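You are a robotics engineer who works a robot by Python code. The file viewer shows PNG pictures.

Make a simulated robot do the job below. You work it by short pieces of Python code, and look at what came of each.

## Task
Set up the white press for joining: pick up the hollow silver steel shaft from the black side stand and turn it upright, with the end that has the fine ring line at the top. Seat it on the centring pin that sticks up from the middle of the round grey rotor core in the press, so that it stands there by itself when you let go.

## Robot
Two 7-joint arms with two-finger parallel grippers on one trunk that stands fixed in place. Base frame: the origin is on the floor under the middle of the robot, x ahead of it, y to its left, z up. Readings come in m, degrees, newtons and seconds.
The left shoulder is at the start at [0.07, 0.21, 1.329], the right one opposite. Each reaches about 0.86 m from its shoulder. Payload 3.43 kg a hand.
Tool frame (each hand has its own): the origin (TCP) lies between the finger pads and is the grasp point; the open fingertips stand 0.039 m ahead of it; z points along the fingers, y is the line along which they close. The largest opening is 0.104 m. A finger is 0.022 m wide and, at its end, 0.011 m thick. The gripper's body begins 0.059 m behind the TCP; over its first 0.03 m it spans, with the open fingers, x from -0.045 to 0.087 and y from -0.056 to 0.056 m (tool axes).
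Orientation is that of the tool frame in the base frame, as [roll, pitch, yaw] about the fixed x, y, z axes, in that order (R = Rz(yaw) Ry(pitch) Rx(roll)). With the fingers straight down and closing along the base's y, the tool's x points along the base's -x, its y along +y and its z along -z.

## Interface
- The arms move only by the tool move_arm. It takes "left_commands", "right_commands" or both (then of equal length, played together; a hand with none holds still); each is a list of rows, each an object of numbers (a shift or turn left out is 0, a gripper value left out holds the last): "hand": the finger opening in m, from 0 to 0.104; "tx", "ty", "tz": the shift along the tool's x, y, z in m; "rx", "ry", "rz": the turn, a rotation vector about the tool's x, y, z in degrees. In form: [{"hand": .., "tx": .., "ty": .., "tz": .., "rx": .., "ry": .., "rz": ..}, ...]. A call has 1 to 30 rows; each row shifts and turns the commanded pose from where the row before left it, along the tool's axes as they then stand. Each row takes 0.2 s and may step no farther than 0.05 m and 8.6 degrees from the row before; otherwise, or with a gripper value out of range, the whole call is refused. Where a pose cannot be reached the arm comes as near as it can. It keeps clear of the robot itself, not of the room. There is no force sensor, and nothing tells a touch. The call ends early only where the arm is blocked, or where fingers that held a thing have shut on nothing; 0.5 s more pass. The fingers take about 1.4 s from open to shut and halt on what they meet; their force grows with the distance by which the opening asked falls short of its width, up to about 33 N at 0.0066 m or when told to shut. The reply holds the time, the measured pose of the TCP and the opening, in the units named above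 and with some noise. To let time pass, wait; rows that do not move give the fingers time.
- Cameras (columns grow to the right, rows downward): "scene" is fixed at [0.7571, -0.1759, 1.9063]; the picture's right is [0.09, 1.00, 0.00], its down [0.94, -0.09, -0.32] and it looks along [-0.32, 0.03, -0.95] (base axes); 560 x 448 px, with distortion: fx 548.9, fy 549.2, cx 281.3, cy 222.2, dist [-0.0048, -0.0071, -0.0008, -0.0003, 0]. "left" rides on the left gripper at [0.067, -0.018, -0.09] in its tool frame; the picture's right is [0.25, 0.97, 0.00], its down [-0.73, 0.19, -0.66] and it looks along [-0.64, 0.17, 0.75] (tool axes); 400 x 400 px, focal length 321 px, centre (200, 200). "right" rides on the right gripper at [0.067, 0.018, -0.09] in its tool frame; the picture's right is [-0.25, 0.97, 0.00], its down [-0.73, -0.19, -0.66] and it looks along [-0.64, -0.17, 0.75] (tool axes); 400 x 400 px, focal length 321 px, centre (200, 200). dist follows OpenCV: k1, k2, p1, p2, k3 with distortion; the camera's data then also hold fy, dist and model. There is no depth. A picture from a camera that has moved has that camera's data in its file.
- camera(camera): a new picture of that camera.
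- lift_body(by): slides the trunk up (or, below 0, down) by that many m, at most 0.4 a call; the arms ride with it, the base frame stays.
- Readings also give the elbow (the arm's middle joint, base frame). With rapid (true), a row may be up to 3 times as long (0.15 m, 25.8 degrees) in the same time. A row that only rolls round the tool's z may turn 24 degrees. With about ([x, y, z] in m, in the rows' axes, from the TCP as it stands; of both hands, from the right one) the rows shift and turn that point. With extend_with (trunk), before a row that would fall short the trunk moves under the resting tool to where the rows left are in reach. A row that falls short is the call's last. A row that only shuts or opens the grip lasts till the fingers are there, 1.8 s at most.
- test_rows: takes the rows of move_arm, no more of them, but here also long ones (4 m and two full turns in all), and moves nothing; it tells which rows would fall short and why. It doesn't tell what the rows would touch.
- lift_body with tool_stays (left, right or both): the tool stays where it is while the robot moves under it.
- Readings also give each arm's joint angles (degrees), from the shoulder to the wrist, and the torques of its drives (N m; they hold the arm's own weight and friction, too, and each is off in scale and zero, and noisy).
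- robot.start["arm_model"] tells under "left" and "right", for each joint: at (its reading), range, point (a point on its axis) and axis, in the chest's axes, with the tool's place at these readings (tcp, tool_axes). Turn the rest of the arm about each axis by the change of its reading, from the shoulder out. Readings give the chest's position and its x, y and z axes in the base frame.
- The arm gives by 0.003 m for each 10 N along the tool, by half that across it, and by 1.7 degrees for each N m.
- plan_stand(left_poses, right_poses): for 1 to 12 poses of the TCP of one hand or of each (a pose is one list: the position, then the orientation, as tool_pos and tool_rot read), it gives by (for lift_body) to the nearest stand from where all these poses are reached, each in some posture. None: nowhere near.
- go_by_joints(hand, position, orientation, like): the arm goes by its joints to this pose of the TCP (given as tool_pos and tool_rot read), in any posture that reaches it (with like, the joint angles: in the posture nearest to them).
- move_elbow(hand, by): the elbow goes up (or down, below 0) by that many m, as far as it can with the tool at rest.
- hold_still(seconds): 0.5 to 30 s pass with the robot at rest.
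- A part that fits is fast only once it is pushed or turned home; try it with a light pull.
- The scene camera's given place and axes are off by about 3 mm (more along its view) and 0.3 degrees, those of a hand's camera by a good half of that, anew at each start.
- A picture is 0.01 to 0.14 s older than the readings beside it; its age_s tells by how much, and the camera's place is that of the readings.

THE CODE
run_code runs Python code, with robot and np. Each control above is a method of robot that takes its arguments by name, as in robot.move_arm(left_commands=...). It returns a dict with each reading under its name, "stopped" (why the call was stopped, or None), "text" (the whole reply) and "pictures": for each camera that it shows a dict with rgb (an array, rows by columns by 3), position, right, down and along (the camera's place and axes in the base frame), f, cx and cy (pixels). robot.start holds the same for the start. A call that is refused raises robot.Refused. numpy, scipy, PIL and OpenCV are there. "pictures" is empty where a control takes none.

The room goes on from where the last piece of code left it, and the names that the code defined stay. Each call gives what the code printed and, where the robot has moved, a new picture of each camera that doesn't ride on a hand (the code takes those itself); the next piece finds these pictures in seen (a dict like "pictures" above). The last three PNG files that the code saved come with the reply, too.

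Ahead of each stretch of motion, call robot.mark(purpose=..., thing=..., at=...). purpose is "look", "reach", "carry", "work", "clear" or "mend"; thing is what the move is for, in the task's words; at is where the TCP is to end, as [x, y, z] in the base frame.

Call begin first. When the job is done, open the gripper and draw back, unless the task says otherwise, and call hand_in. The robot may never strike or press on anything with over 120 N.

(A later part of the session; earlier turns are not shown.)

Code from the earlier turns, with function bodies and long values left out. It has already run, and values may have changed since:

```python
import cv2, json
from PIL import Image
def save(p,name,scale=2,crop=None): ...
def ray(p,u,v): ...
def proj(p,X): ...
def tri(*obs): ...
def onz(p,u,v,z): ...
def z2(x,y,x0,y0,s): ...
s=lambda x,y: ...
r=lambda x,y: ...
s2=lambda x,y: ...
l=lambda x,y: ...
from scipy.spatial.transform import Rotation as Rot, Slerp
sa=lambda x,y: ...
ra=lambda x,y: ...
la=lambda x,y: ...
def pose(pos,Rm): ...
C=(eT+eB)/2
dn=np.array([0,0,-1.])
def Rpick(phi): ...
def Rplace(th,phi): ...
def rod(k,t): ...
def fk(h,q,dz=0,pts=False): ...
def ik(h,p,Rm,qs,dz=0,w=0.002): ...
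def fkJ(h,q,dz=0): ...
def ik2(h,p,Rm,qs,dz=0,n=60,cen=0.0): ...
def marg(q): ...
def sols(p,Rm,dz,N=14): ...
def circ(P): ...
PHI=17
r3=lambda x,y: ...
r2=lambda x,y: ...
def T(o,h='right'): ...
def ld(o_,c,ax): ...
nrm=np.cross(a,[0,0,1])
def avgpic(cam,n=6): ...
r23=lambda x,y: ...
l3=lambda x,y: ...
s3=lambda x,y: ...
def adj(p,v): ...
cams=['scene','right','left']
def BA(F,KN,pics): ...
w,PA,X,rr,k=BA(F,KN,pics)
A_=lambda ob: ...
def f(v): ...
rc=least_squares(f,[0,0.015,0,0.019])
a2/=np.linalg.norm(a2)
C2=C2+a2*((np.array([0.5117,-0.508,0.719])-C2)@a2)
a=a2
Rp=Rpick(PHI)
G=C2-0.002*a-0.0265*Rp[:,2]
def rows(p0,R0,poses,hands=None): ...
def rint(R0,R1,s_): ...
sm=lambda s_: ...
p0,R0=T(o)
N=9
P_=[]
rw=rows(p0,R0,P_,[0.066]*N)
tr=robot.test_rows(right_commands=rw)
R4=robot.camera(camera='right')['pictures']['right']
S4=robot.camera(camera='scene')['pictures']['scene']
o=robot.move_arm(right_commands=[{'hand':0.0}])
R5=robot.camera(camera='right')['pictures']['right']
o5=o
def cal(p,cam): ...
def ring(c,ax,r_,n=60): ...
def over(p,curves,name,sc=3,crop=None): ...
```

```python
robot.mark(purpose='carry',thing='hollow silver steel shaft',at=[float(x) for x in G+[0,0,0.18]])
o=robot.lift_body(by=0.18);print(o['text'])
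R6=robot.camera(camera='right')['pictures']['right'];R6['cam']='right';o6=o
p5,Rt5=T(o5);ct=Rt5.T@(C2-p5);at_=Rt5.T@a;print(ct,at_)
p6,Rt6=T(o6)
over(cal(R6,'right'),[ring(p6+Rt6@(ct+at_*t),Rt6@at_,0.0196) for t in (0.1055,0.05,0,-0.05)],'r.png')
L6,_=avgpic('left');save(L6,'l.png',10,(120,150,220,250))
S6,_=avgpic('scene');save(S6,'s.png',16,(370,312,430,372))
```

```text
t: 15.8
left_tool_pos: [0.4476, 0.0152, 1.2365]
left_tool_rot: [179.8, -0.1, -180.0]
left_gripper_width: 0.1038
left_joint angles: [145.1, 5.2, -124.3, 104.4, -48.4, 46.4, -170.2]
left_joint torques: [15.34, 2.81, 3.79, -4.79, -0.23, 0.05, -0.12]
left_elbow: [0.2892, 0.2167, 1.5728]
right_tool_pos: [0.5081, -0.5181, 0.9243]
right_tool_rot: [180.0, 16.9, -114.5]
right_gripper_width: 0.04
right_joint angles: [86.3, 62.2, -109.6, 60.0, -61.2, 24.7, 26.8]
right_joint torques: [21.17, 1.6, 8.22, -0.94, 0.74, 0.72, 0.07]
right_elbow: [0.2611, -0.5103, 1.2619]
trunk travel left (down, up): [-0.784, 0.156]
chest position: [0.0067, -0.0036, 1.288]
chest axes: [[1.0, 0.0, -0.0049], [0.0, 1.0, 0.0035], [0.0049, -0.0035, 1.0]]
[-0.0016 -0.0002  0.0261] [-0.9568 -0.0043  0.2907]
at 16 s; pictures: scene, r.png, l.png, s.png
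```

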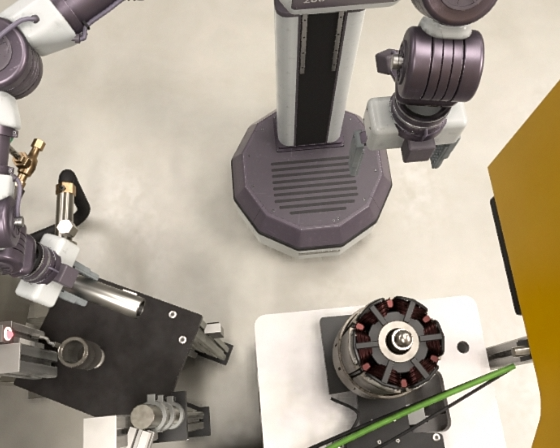

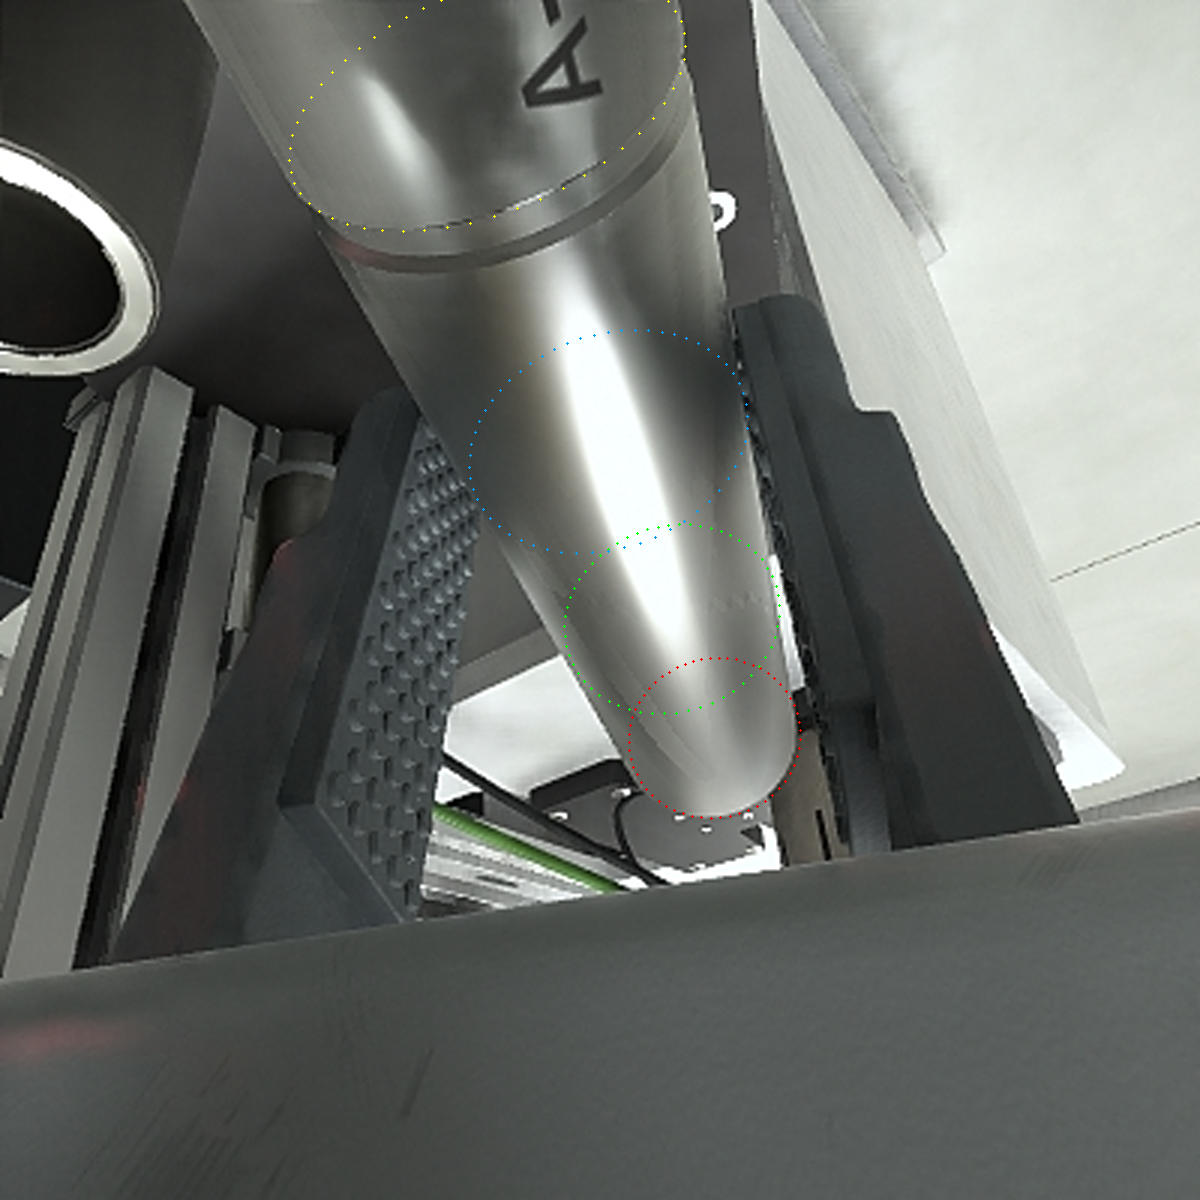

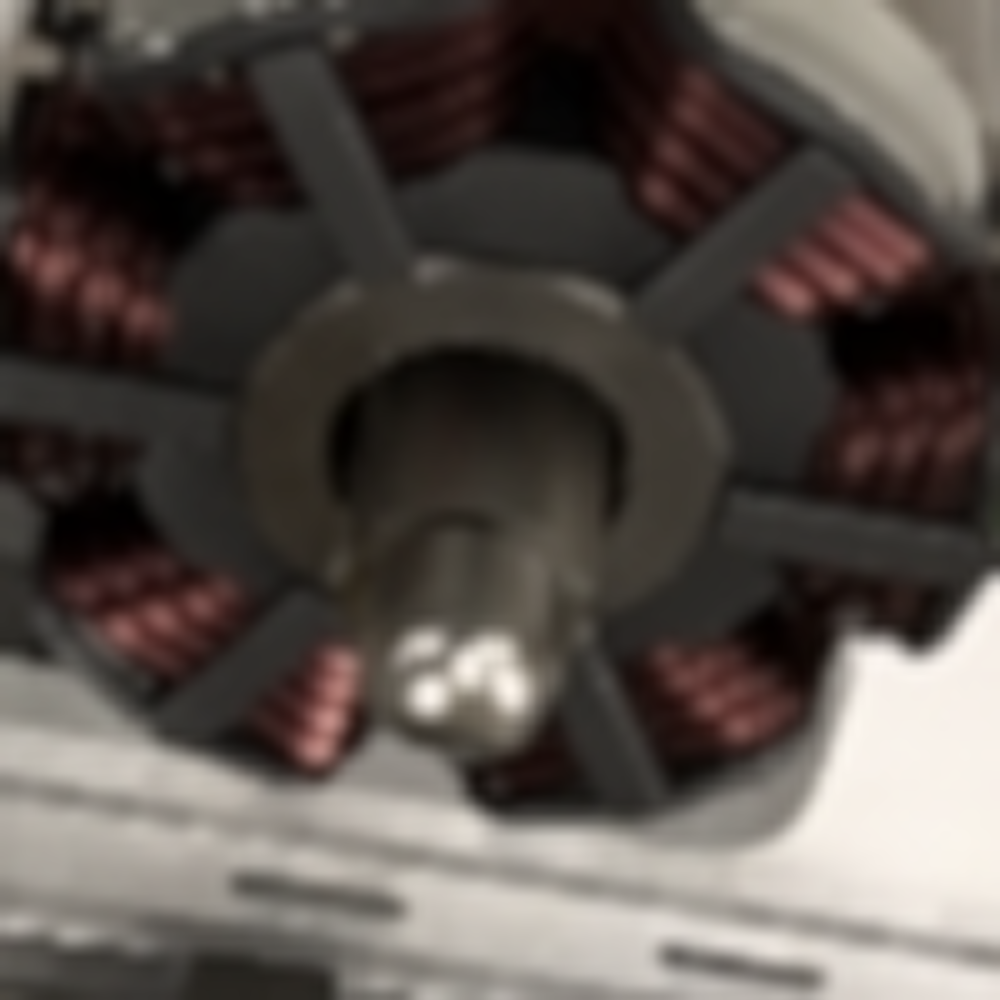

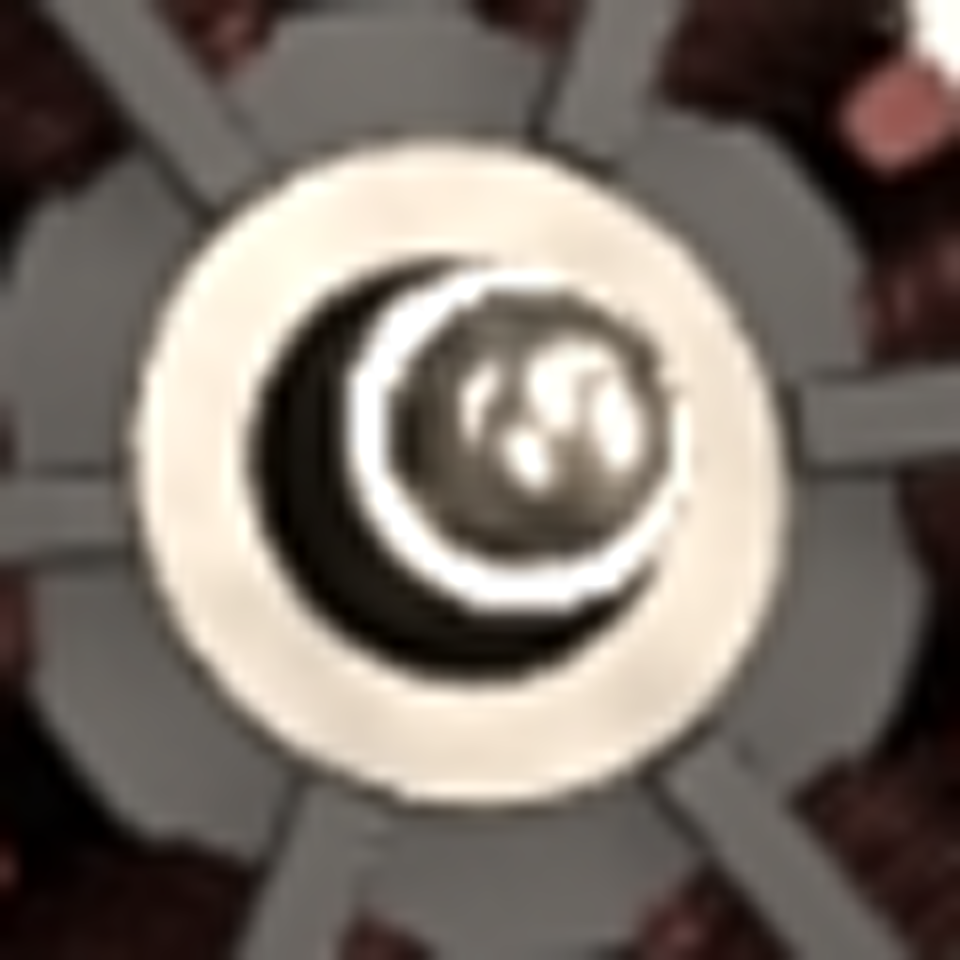

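```python
pin=np.array([0.6688,0.0302,0]);up=np.array([0,0,1.])
def pinc(pin): return [ring(pin+up*0.985,up,0.0347),ring(pin+up*0.985,up,0.0225),ring(pin+up*1.014,up,0.018),ring(pin+up*1.028,up,0.0137),np.array([pin+up*1.042])]
over(cal(L6,'left'),pinc(pin),'l.png',10,(120,150,220,250));over(cal(S6,'scene'),pinc(pin),'s.png',16,(370,312,430,372))
TH=64
Rg=Rplace(TH,PHI)
v=Rg@at_;rv=np.cross(v,dn);Rg=Rot.from_rotvec(rv).as_matrix()@Rg
et=ct+at_*0.1055
H=pin+up*1.065-Rg@et;print(H)
p0,R0=T(o6);N=24;P_=[]
c1=p0+[0.0,0.03,0.20];c2=H+[-0.07,-0.2,0.05]
def ease(u,k=0.25):
    vm=1/(1-k)
    return vm*u*u/(2*k) if u<k else (1-vm*(1-u)**2/(2*k) if u>1-k else vm*(u-k/2))
q=np.array(o6['right_joint angles'])
for i in range(1,N+1):
    u=ease(i/N);p=(1-u)**3*p0+3*u*(1-u)**2*c1+3*u*u*(1-u)*c2+u**3*H
    Rm=rint(R0,Rg,u);P_.append((p,Rm));q,e,P=ik2('right',p,Rm,q,-0.04,20)
    if i%2==0: print(p,p+Rm@et,q.round(),P[3].round(2),P[5].round(2))
rw=rows(p0,R0,P_);print(max(np.linalg.norm([d['tx'],d['ty'],d['tz']]) for d in rw))
print(robot.test_rows(right_commands=rw)['text'])
```

```text
[0.6582 0.0081 1.1796]
[ 0.5082 -0.5162  0.9353] [ 0.553  -0.4107  0.9107] [  88.   62. -110.   60.  -61.   24.   24.] [ 0.26 -0.51  1.27] [ 0.48 -0.57  1.13]
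[ 0.5094 -0.5072  0.9672] [ 0.5438 -0.3981  0.9413] [  92.   68. -108.   72.  -60.   18.   21.] [ 0.23 -0.53  1.28] [ 0.47 -0.55  1.16]
[ 0.5144 -0.4826  1.0161] [ 0.5313 -0.3708  0.9853] [  98.   74. -106.   87.  -59.    9.   15.] [ 0.19 -0.54  1.3 ] [ 0.44 -0.52  1.2 ]
[ 0.5247 -0.4392  1.0678] [ 0.5222 -0.3295  1.0267] [ 103.   78. -103.  101.  -56.    3.    7.] [ 0.17 -0.55  1.3 ] [ 0.43 -0.48  1.24]
[ 0.5392 -0.3836  1.1111] [ 0.5211 -0.2815  1.0565] [ 104.   79. -101.  110.  -50.   -3.   -3.] [ 0.17 -0.55  1.31] [ 0.42 -0.44  1.26]
[ 0.5569 -0.3188  1.1457] [ 0.529  -0.2289  1.0758] [ 104.   76. -100.  116.  -42.   -7.  -14.] [ 0.18 -0.55  1.31] [ 0.42 -0.39  1.27]
[ 0.5773 -0.2476  1.1711] [ 0.5464 -0.1733  1.0858] [ 102.   70. -100.  118.  -32.  -10.  -29.] [ 0.22 -0.53  1.31] [ 0.43 -0.34  1.27]
[ 0.5995 -0.1731  1.1867] [ 0.5729 -0.1157  1.0879] [  99.   61. -100.  115.  -22.  -10.  -46.] [ 0.26 -0.51  1.31] [ 0.46 -0.29  1.27]
[ 0.6228 -0.0982  1.192 ] [ 0.6072 -0.0572  1.0833] [  96.   51. -100.  108.  -14.   -6.  -64.] [ 0.31 -0.47  1.31] [ 0.5  -0.24  1.26]
[ 0.6426 -0.0378  1.1882] [ 0.6404 -0.0083  1.0748] [  94.   42. -101.   99.   -9.    1.  -79.] [ 0.35 -0.42  1.3 ] [ 0.54 -0.2   1.25]
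[ 0.6543 -0.0031  1.1823] [0.6616 0.0206 1.0677] [  93.   36. -102.   92.   -7.    7.  -87.] [ 0.37 -0.39  1.3 ] [ 0.57 -0.17  1.24]
[0.6582 0.0081 1.1796] [0.6688 0.0302 1.065 ] [  93.   34. -103.   89.   -6.    9.  -90.] [ 0.38 -0.38  1.3 ] [ 0.57 -0.16  1.24]
0.03968296910199994
every row is in reach
at 16 s; pictures: scene, l.png, s.png
```

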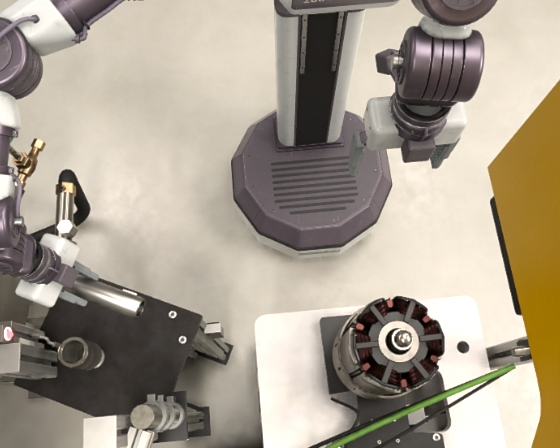

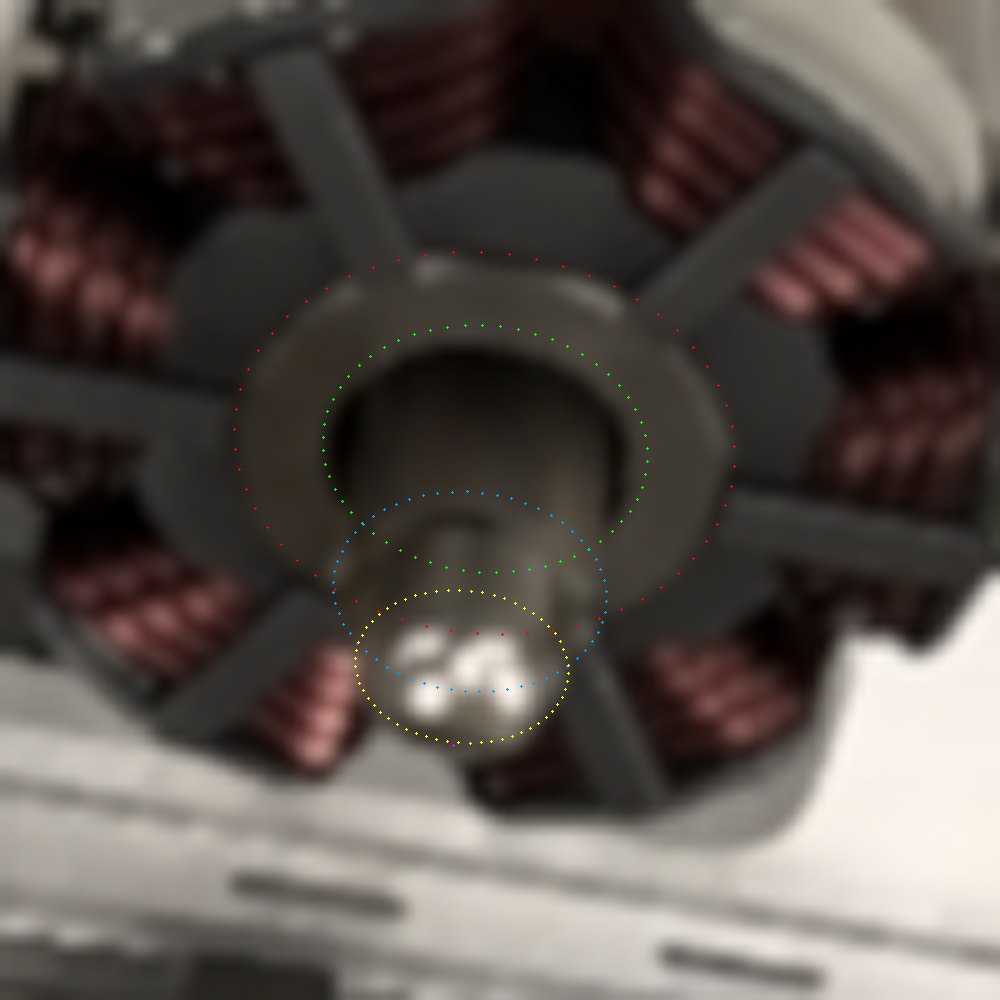

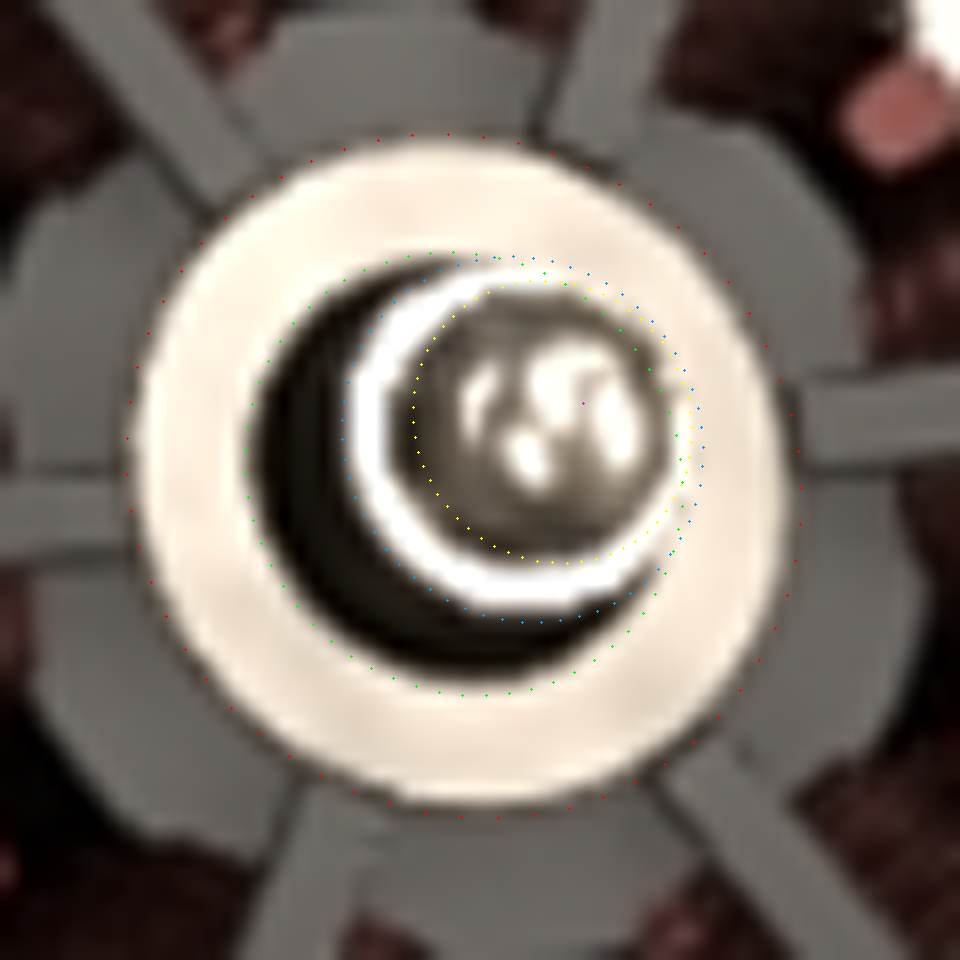

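```python
robot.mark(purpose='carry',thing='hollow silver steel shaft',at=[float(x) for x in H])
o=robot.move_arm(right_commands=rw);print(o['text']);o7=o
R7,_=avgpic('right');L7,_=avgpic('left');S7,_=avgpic('scene')
p7,Rt7=T(o7);print('end',p7+Rt7@et,'axis',Rt7@at_)
def shc(o,ts=(0.1055,0.05,-0.1055)):
    p,Rt=T(o);return [np.vstack([ring(p+Rt@(ct+at_*t),Rt@at_,0.0198) for t in ts])]
def pinc(pin): return [ring(pin+up*0.985,up,0.034),ring(pin+up*1.014,up,0.017),ring(pin+up*1.026,up,0.0137)]
over(cal(R7,'right'),shc(o7,(0.1055,0.05,-0.05))+pinc(pin),'r.png',3)
over(cal(L7,'left'),shc(o7)+pinc(pin),'l.png',7,(100,160,240,320))
over(cal(S7,'scene'),shc(o7)+pinc(pin),'s.png',7,(350,260,510,400))
```

```text
Traceback (most recent call last):
  File "code21", line 3, in <module>
    o=robot.move_arm(right_commands=rw);print(o['text']);o7=o
Refused: row 6 steps farther than a row can; nothing moved
at 16 s; pictures: scene
```

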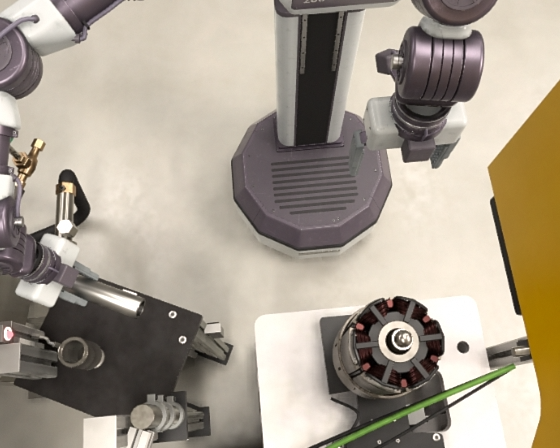

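```python
N=30;P_=[]
for i in range(1,N+1):
    u=ease(i/N,0.22);p=(1-u)**3*p0+3*u*(1-u)**2*c1+3*u*u*(1-u)*c2+u**3*H
    P_.append((p,rint(R0,Rg,u)))
rw=rows(p0,R0,P_);print(max(np.linalg.norm([d['rx'],d['ry'],d['rz']]) for d in rw))
tr=robot.test_rows(right_commands=rw)['text'];print(tr);assert 'every row' in tr
robot.mark(purpose='carry',thing='hollow silver steel shaft',at=[float(x) for x in H])
o=robot.move_arm(right_commands=rw);print(o['text']);o7=o
R7,_=avgpic('right');L7,_=avgpic('left');S7,_=avgpic('scene')
p7,Rt7=T(o7);print('end',p7+Rt7@et,'axis',Rt7@at_)
def shc(o,ts=(0.1055,0.05,-0.1055)):
    p,Rt=T(o);return [np.vstack([ring(p+Rt@(ct+at_*t),Rt@at_,0.0198) for t in ts])]
def pinc(pin): return [ring(pin+up*0.985,up,0.034),ring(pin+up*1.014,up,0.017),ring(pin+up*1.026,up,0.0137)]
over(cal(R7,'right'),shc(o7,(0.1055,0.05,-0.05))+pinc(pin),'r.png',3)
over(cal(L7,'left'),shc(o7)+pinc(pin),'l.png',7,(100,160,240,320))
over(cal(S7,'scene'),shc(o7)+pinc(pin),'s.png',7,(350,260,510,400))
```

```text
7.654442220622807
every row is in reach
t: 23.0
left_tool_pos: [0.4463, 0.0181, 1.2381]
left_tool_rot: [179.9, -0.1, -180.0]
left_gripper_width: 0.1038
left_joint angles: [145.5, 4.9, -124.1, 104.1, -48.6, 47.0, -170.2]
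left_joint torques: [14.83, 2.33, 3.48, -5.13, -0.18, 0.04, -0.16]
left_elbow: [0.2843, 0.2162, 1.5699]
right_tool_pos: [0.6561, 0.0101, 1.1777]
right_tool_rot: [179.7, -73.0, 64.1]
right_gripper_width: 0.04
right_joint angles: [93.9, 34.8, -102.3, 91.9, -6.5, 7.3, -89.6]
right_joint torques: [28.37, 0.25, 14.11, -0.19, 5.25, -0.09, 0.01]
right_elbow: [0.3787, -0.3887, 1.299]
right joints allow a turn about the tool's z of: [300.0, -100.0]
trunk travel left (down, up): [-0.784, 0.156]
chest position: [0.0069, -0.0008, 1.2855]
chest axes: [[1.0, 0.0, -0.0056], [0.0, 1.0, 0.0008], [0.0056, -0.0008, 1.0]]
end [0.6664 0.0321 1.063 ] axis [-0.0033 -0.0003 -1.    ]
at 23 s; pictures: scene, r.png, l.png, s.png
```

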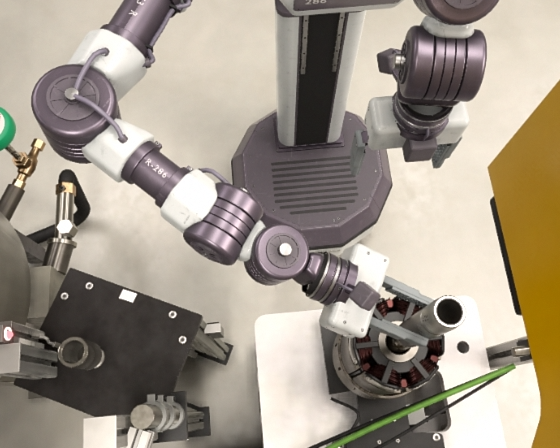

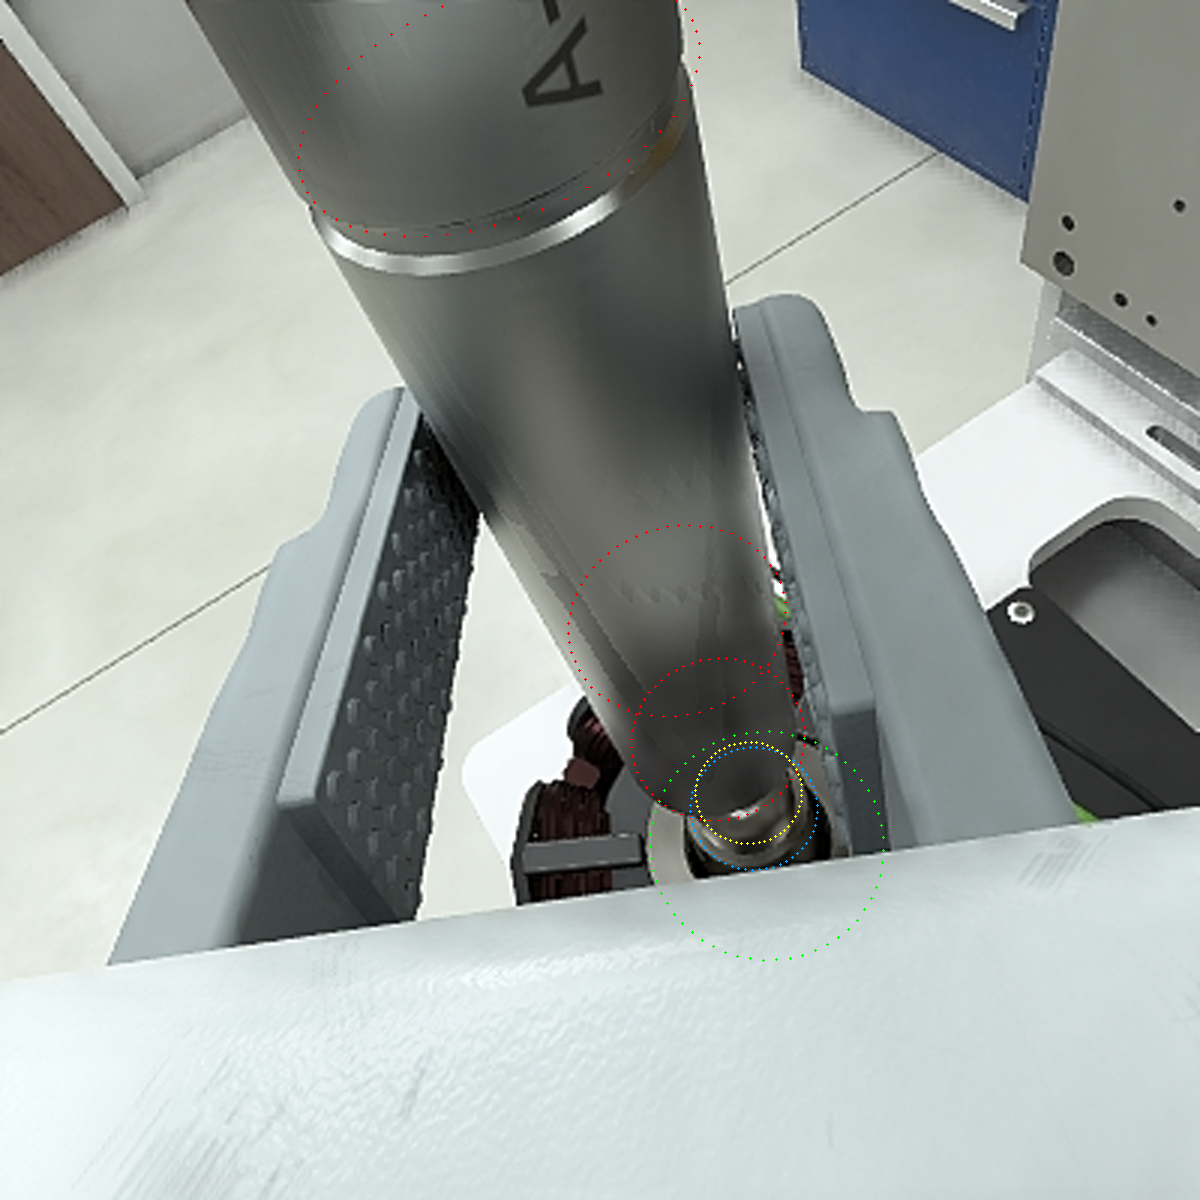

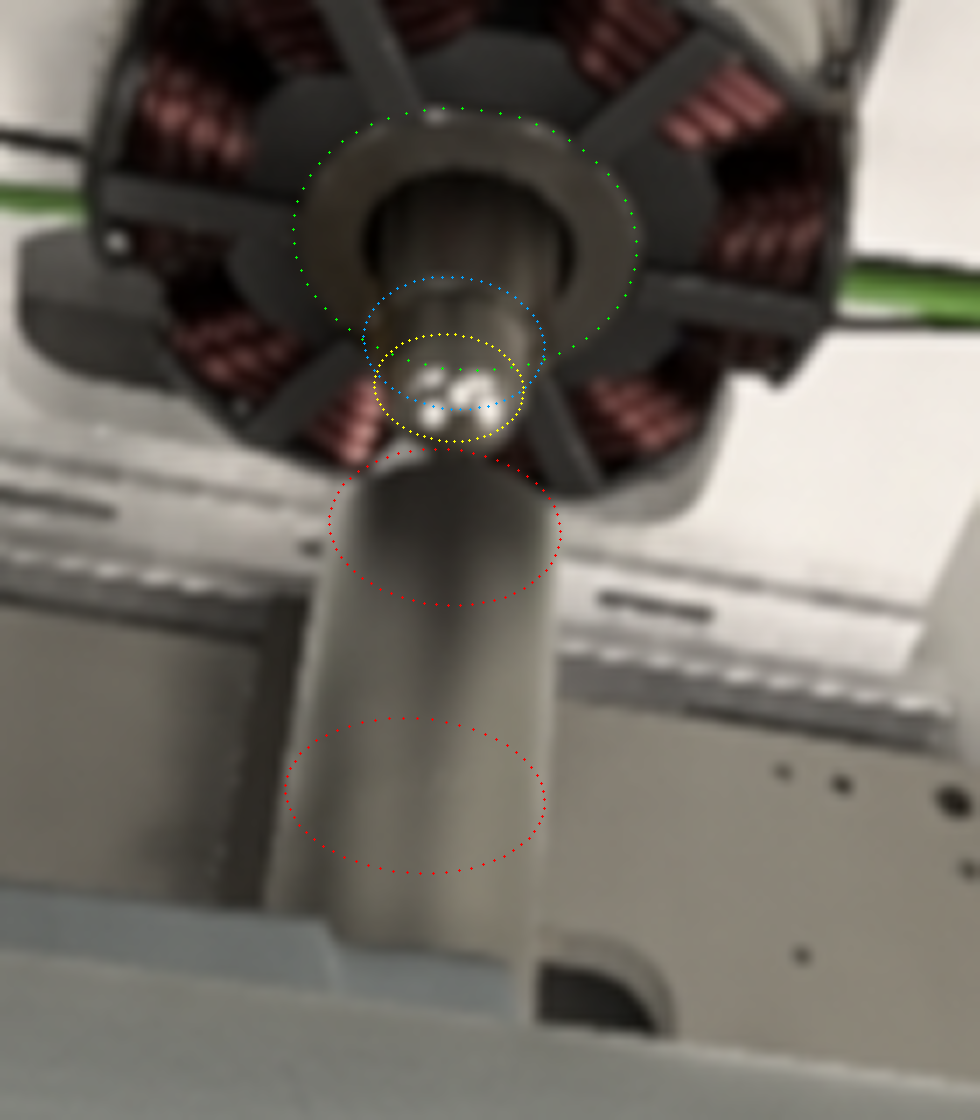

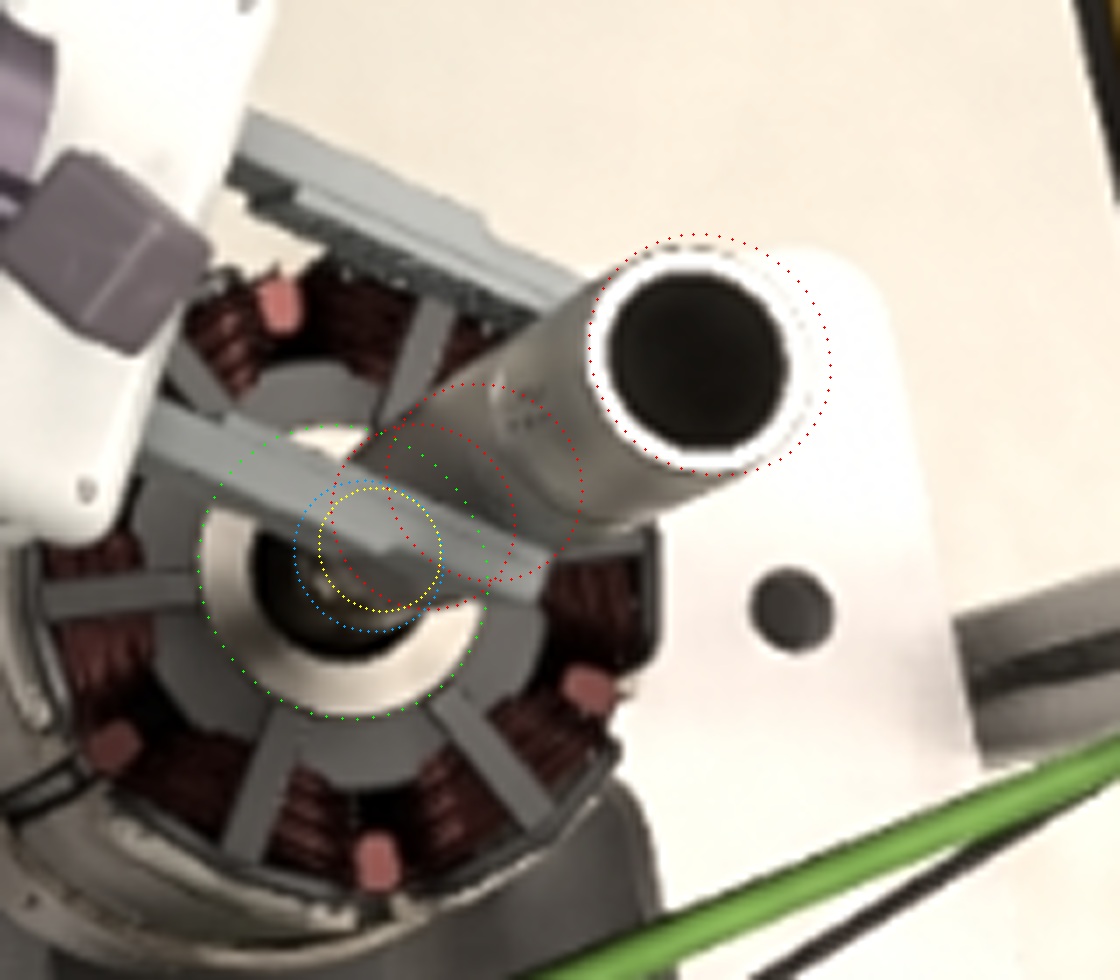

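```python
g=lambda p:dict(p,rgb=(255*(p['rgb']/255.)**0.65).astype(np.uint8))
over(g(cal(R7,'right')),shc(o7,(0.1055,))+pinc(pin)+[ring(pin+up*0.985,up,0.0215)],'r.png',12,(200,225,295,300))
over(g(cal(L7,'left')),shc(o7,(0.1055,0.08,0.05))+pinc(pin)+[ring(pin+up*0.985,up,0.0215)],'l.png',10,(130,170,200,290))
```

```text
at 23 s; pictures: r.png, l.png
```

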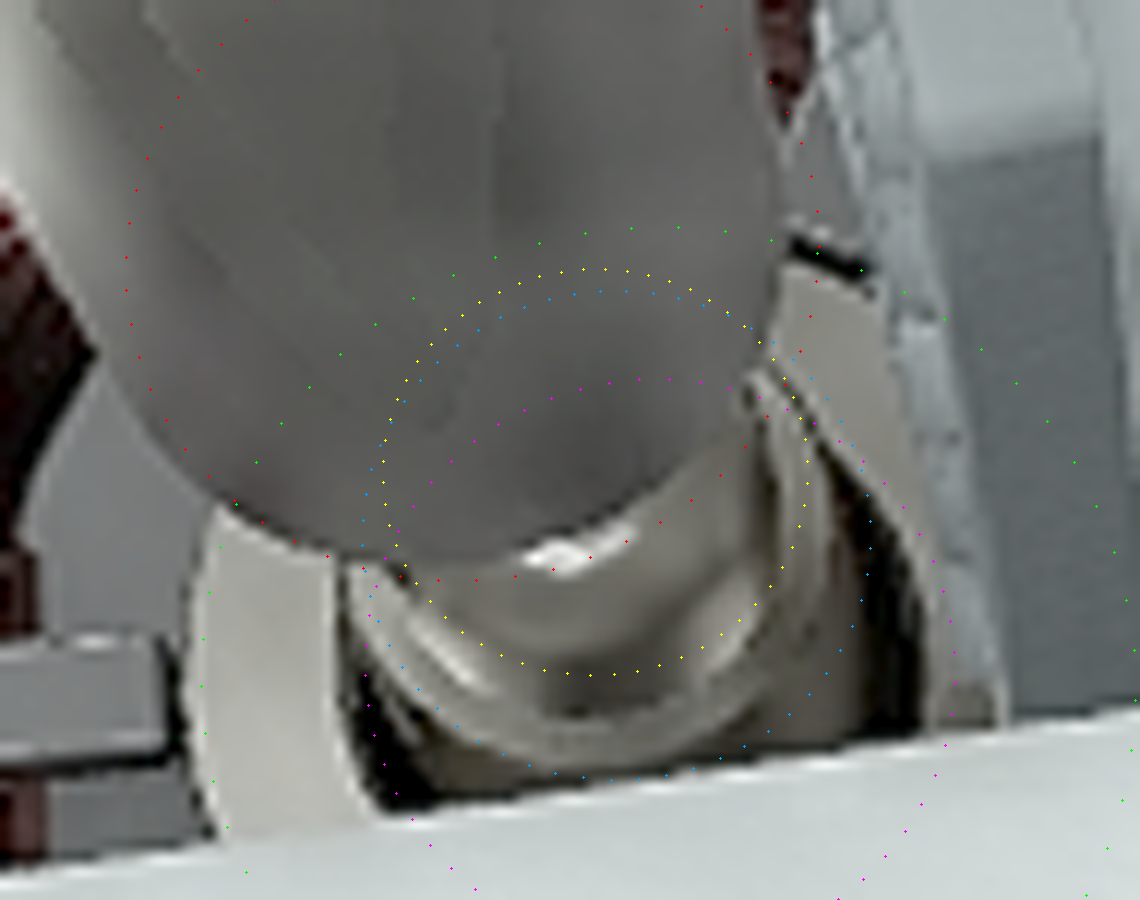

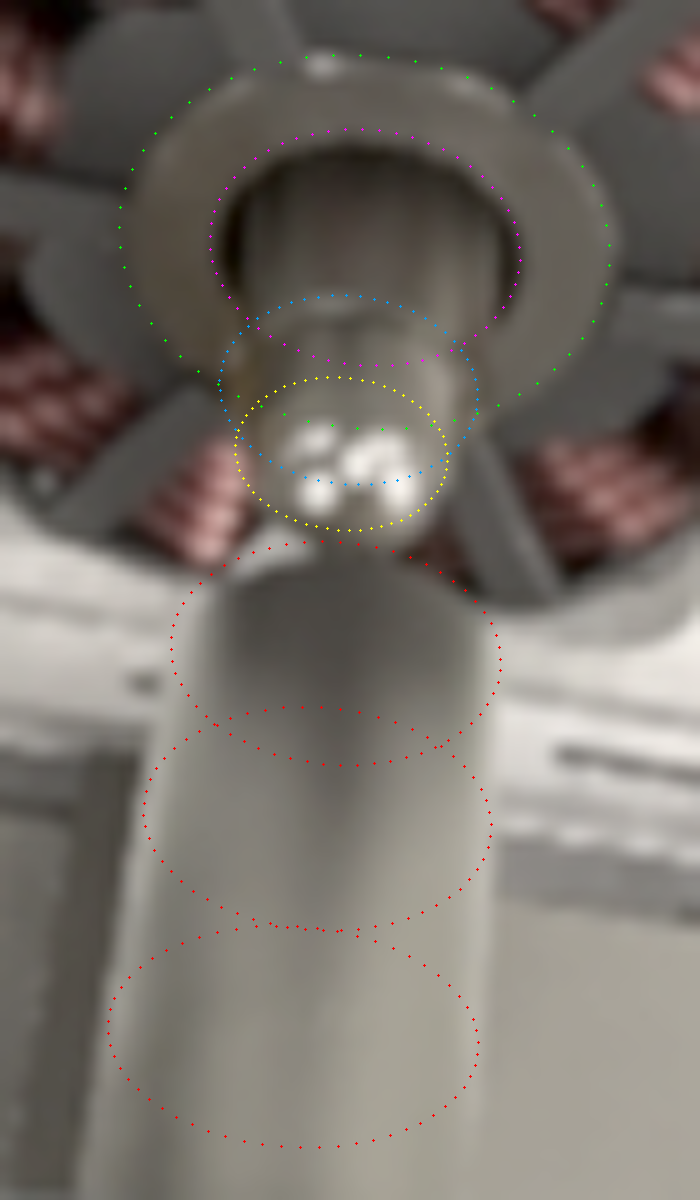

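```python
p0,R0=T(o7);v=R0@at_;R1=Rot.from_rotvec(np.cross(v,dn)).as_matrix()@R0
H1=pin+up*1.034-R1@et;N=6;P_=[]
for i in range(1,N+1):
    u=i/N;P_.append((p0+(H1-p0)*np.array([sm(u/0.6),sm(u/0.6),sm(u)]),rint(R0,R1,sm(u/0.6))))
robot.mark(purpose='carry',thing='hollow silver steel shaft',at=[float(x) for x in H1])
o=robot.move_arm(right_commands=rows(p0,R0,P_));print(o['text']);o8=o
def look(o):
    Ra,_=avgpic('right',3);La,_=avgpic('left',3);Sa,_=avgpic('scene',3)
    p,Rt=T(o);print('end',p+Rt@et,'axis',Rt@at_)
    over(g(cal(Ra,'right')),shc(o,(0.1055,))+pinc(pin)+[ring(pin+up*0.985,up,0.0215)],'r.png',10,(190,215,295,300))
    over(g(cal(La,'left')),shc(o,(0.1055,0.08,0.05))+pinc(pin)+[ring(pin+up*0.985,up,0.0215)],'l.png',10,(125,170,205,280))
    save(Ra,'rf.png',3)
    return Ra,La,Sa
R8,L8,S8=look(o8)
```

```text
t: 24.5
left_tool_pos: [0.4463, 0.0182, 1.2381]
left_tool_rot: [179.9, -0.1, -180.0]
left_gripper_width: 0.1038
left_joint angles: [145.5, 4.9, -124.1, 104.1, -48.6, 47.0, -170.2]
left_joint torques: [14.59, 2.81, 3.35, -4.9, -0.12, -0.02, -0.12]
left_elbow: [0.2849, 0.2161, 1.5698]
right_tool_pos: [0.658, 0.0085, 1.151]
right_tool_rot: [179.6, -73.0, 64.2]
right_gripper_width: 0.04
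right_joint angles: [90.7, 34.4, -102.9, 90.5, -4.4, 7.5, -92.2]
right_joint torques: [28.08, 0.31, 13.99, 0.39, 5.41, 0.0, 0.02]
right_elbow: [0.3787, -0.3856, 1.2849]
right joints allow a turn about the tool's z of: [310.0, -100.0]
trunk travel left (down, up): [-0.784, 0.156]
chest position: [0.0069, -0.0007, 1.2855]
chest axes: [[1.0, 0.0, -0.0056], [0.0, 1.0, 0.0007], [0.0056, -0.0007, 1.0]]
end [0.6683 0.0305 1.0363] axis [-0.0028 -0.0006 -1.    ]
at 24 s; pictures: scene, r.png, l.png, rf.png
```

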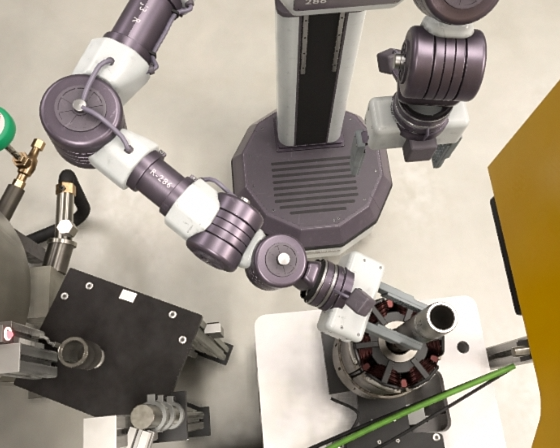

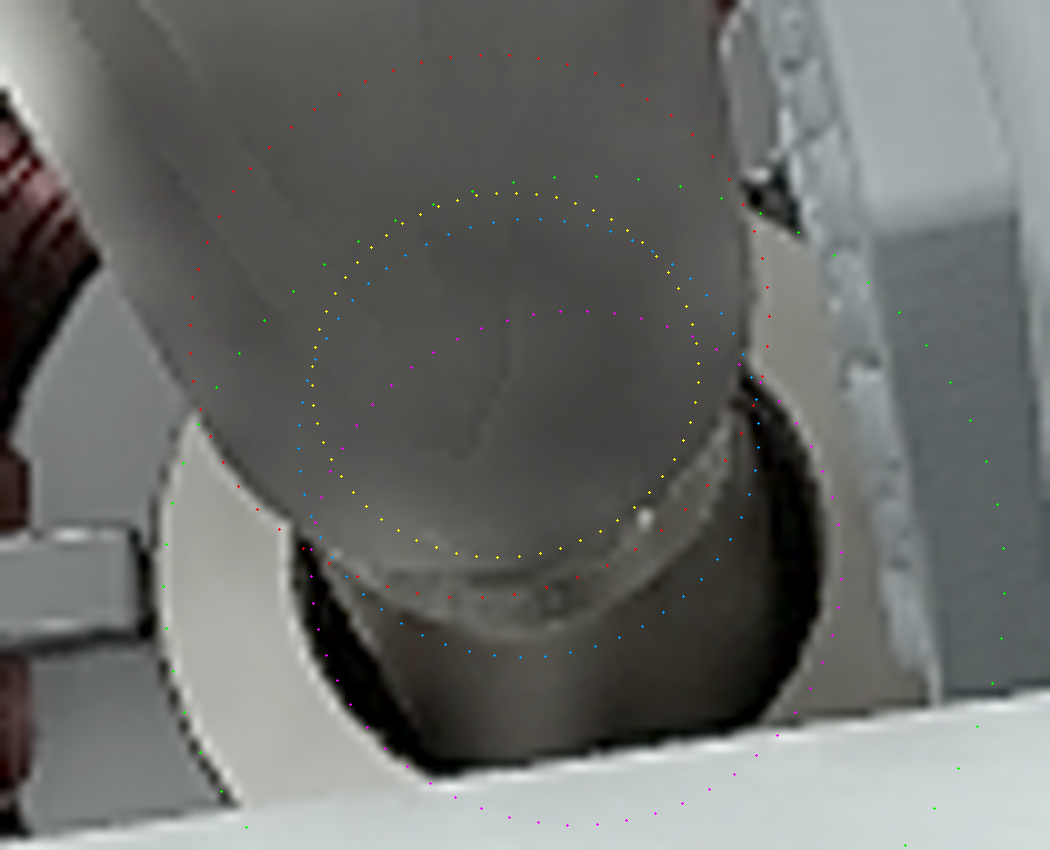

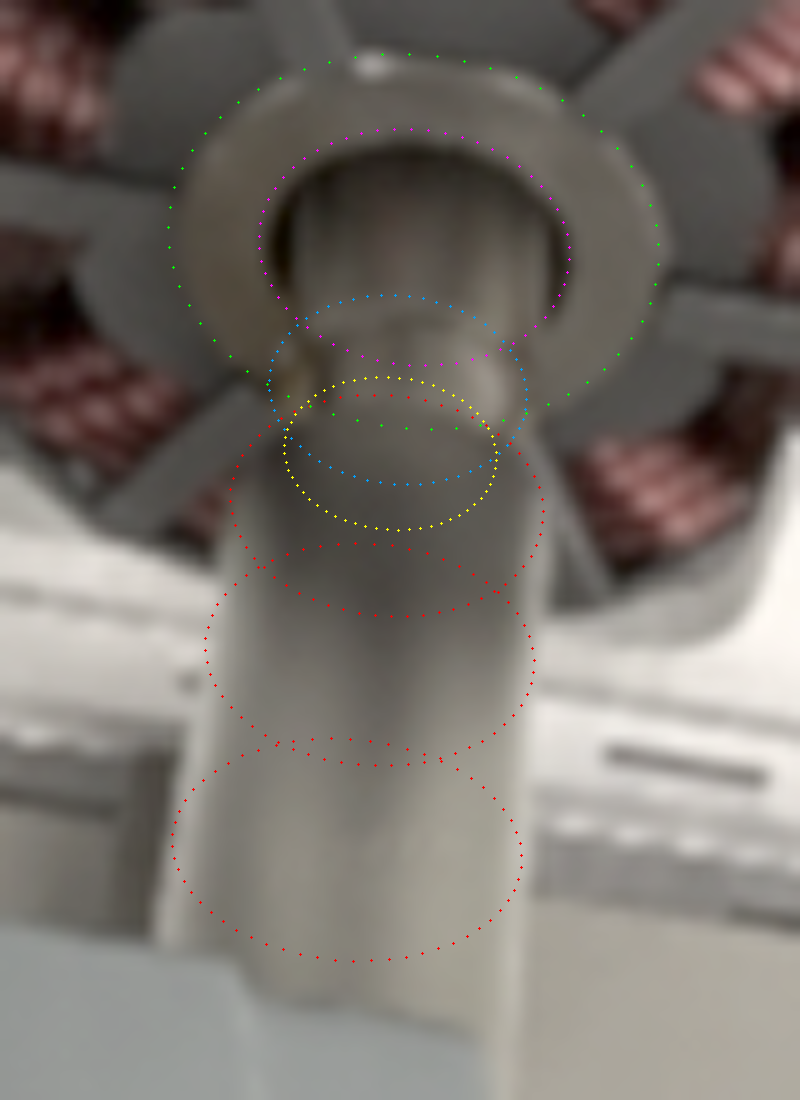

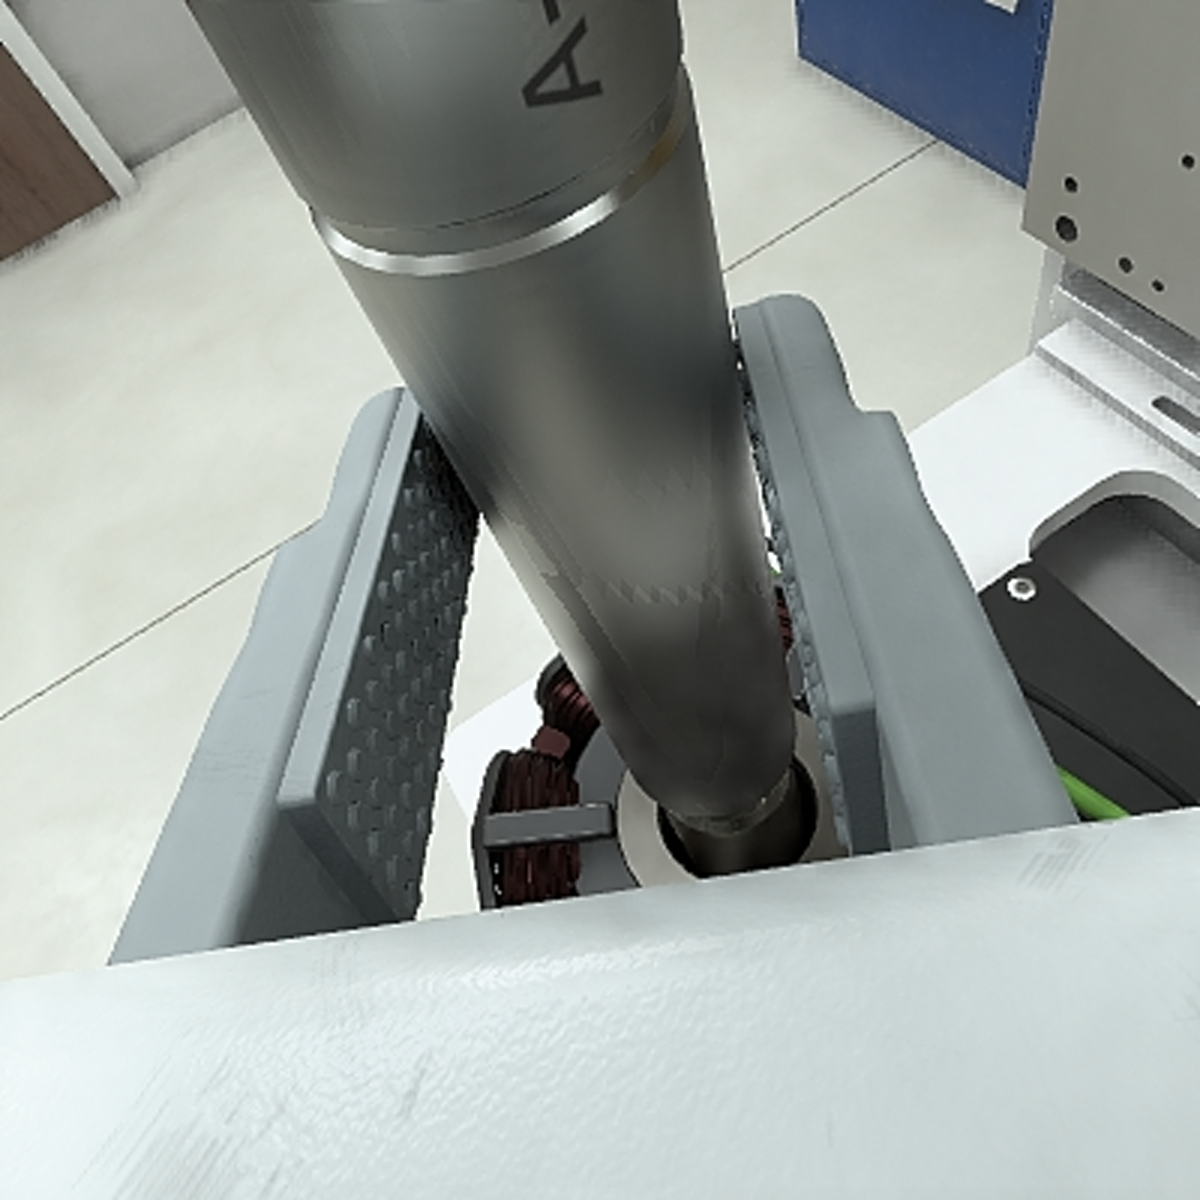

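```python
p0,R0=T(o8);H2=p0+[0.0003,-0.0002,-0.024];N=8
P_=[(p0+(H2-p0)*sm(i/N),R0) for i in range(1,N+1)]
robot.mark(purpose='carry',thing='hollow silver steel shaft',at=[float(x) for x in H2])
o=robot.move_arm(right_commands=rows(p0,R0,P_));print(o['text']);o9=o
R9,L9,S9=look(o9)
```

```text
t: 26.2
left_tool_pos: [0.4447, 0.018, 1.2368]
left_tool_rot: [179.9, -0.1, -180.0]
left_gripper_width: 0.1038
left_joint angles: [145.5, 4.9, -124.1, 104.0, -48.6, 47.0, -170.2]
left_joint torques: [14.45, 1.63, 3.13, -5.3, -0.11, -0.03, -0.15]
left_elbow: [0.2876, 0.2209, 1.5697]
right_tool_pos: [0.6586, 0.0076, 1.1303]
right_tool_rot: [178.9, -73.4, 65.0]
right_gripper_width: 0.04
right_joint angles: [88.1, 34.0, -103.2, 89.1, -2.6, 7.9, -94.3]
right_joint torques: [22.91, 0.09, 9.9, 0.61, 3.05, 0.18, 0.02]
right_elbow: [0.3813, -0.3831, 1.2703]
right joints allow a turn about the tool's z of: [320.0, -100.0]
trunk travel left (down, up): [-0.784, 0.156]
chest position: [0.0055, -0.0015, 1.2849]
chest axes: [[1.0, -0.0001, -0.0044], [0.0001, 1.0, 0.0009], [0.0044, -0.0009, 1.0]]
end [0.6696 0.0302 1.0158] axis [ 0.0034  0.0042 -1.    ]
at 26 s; pictures: scene, r.png, l.png, rf.png
```

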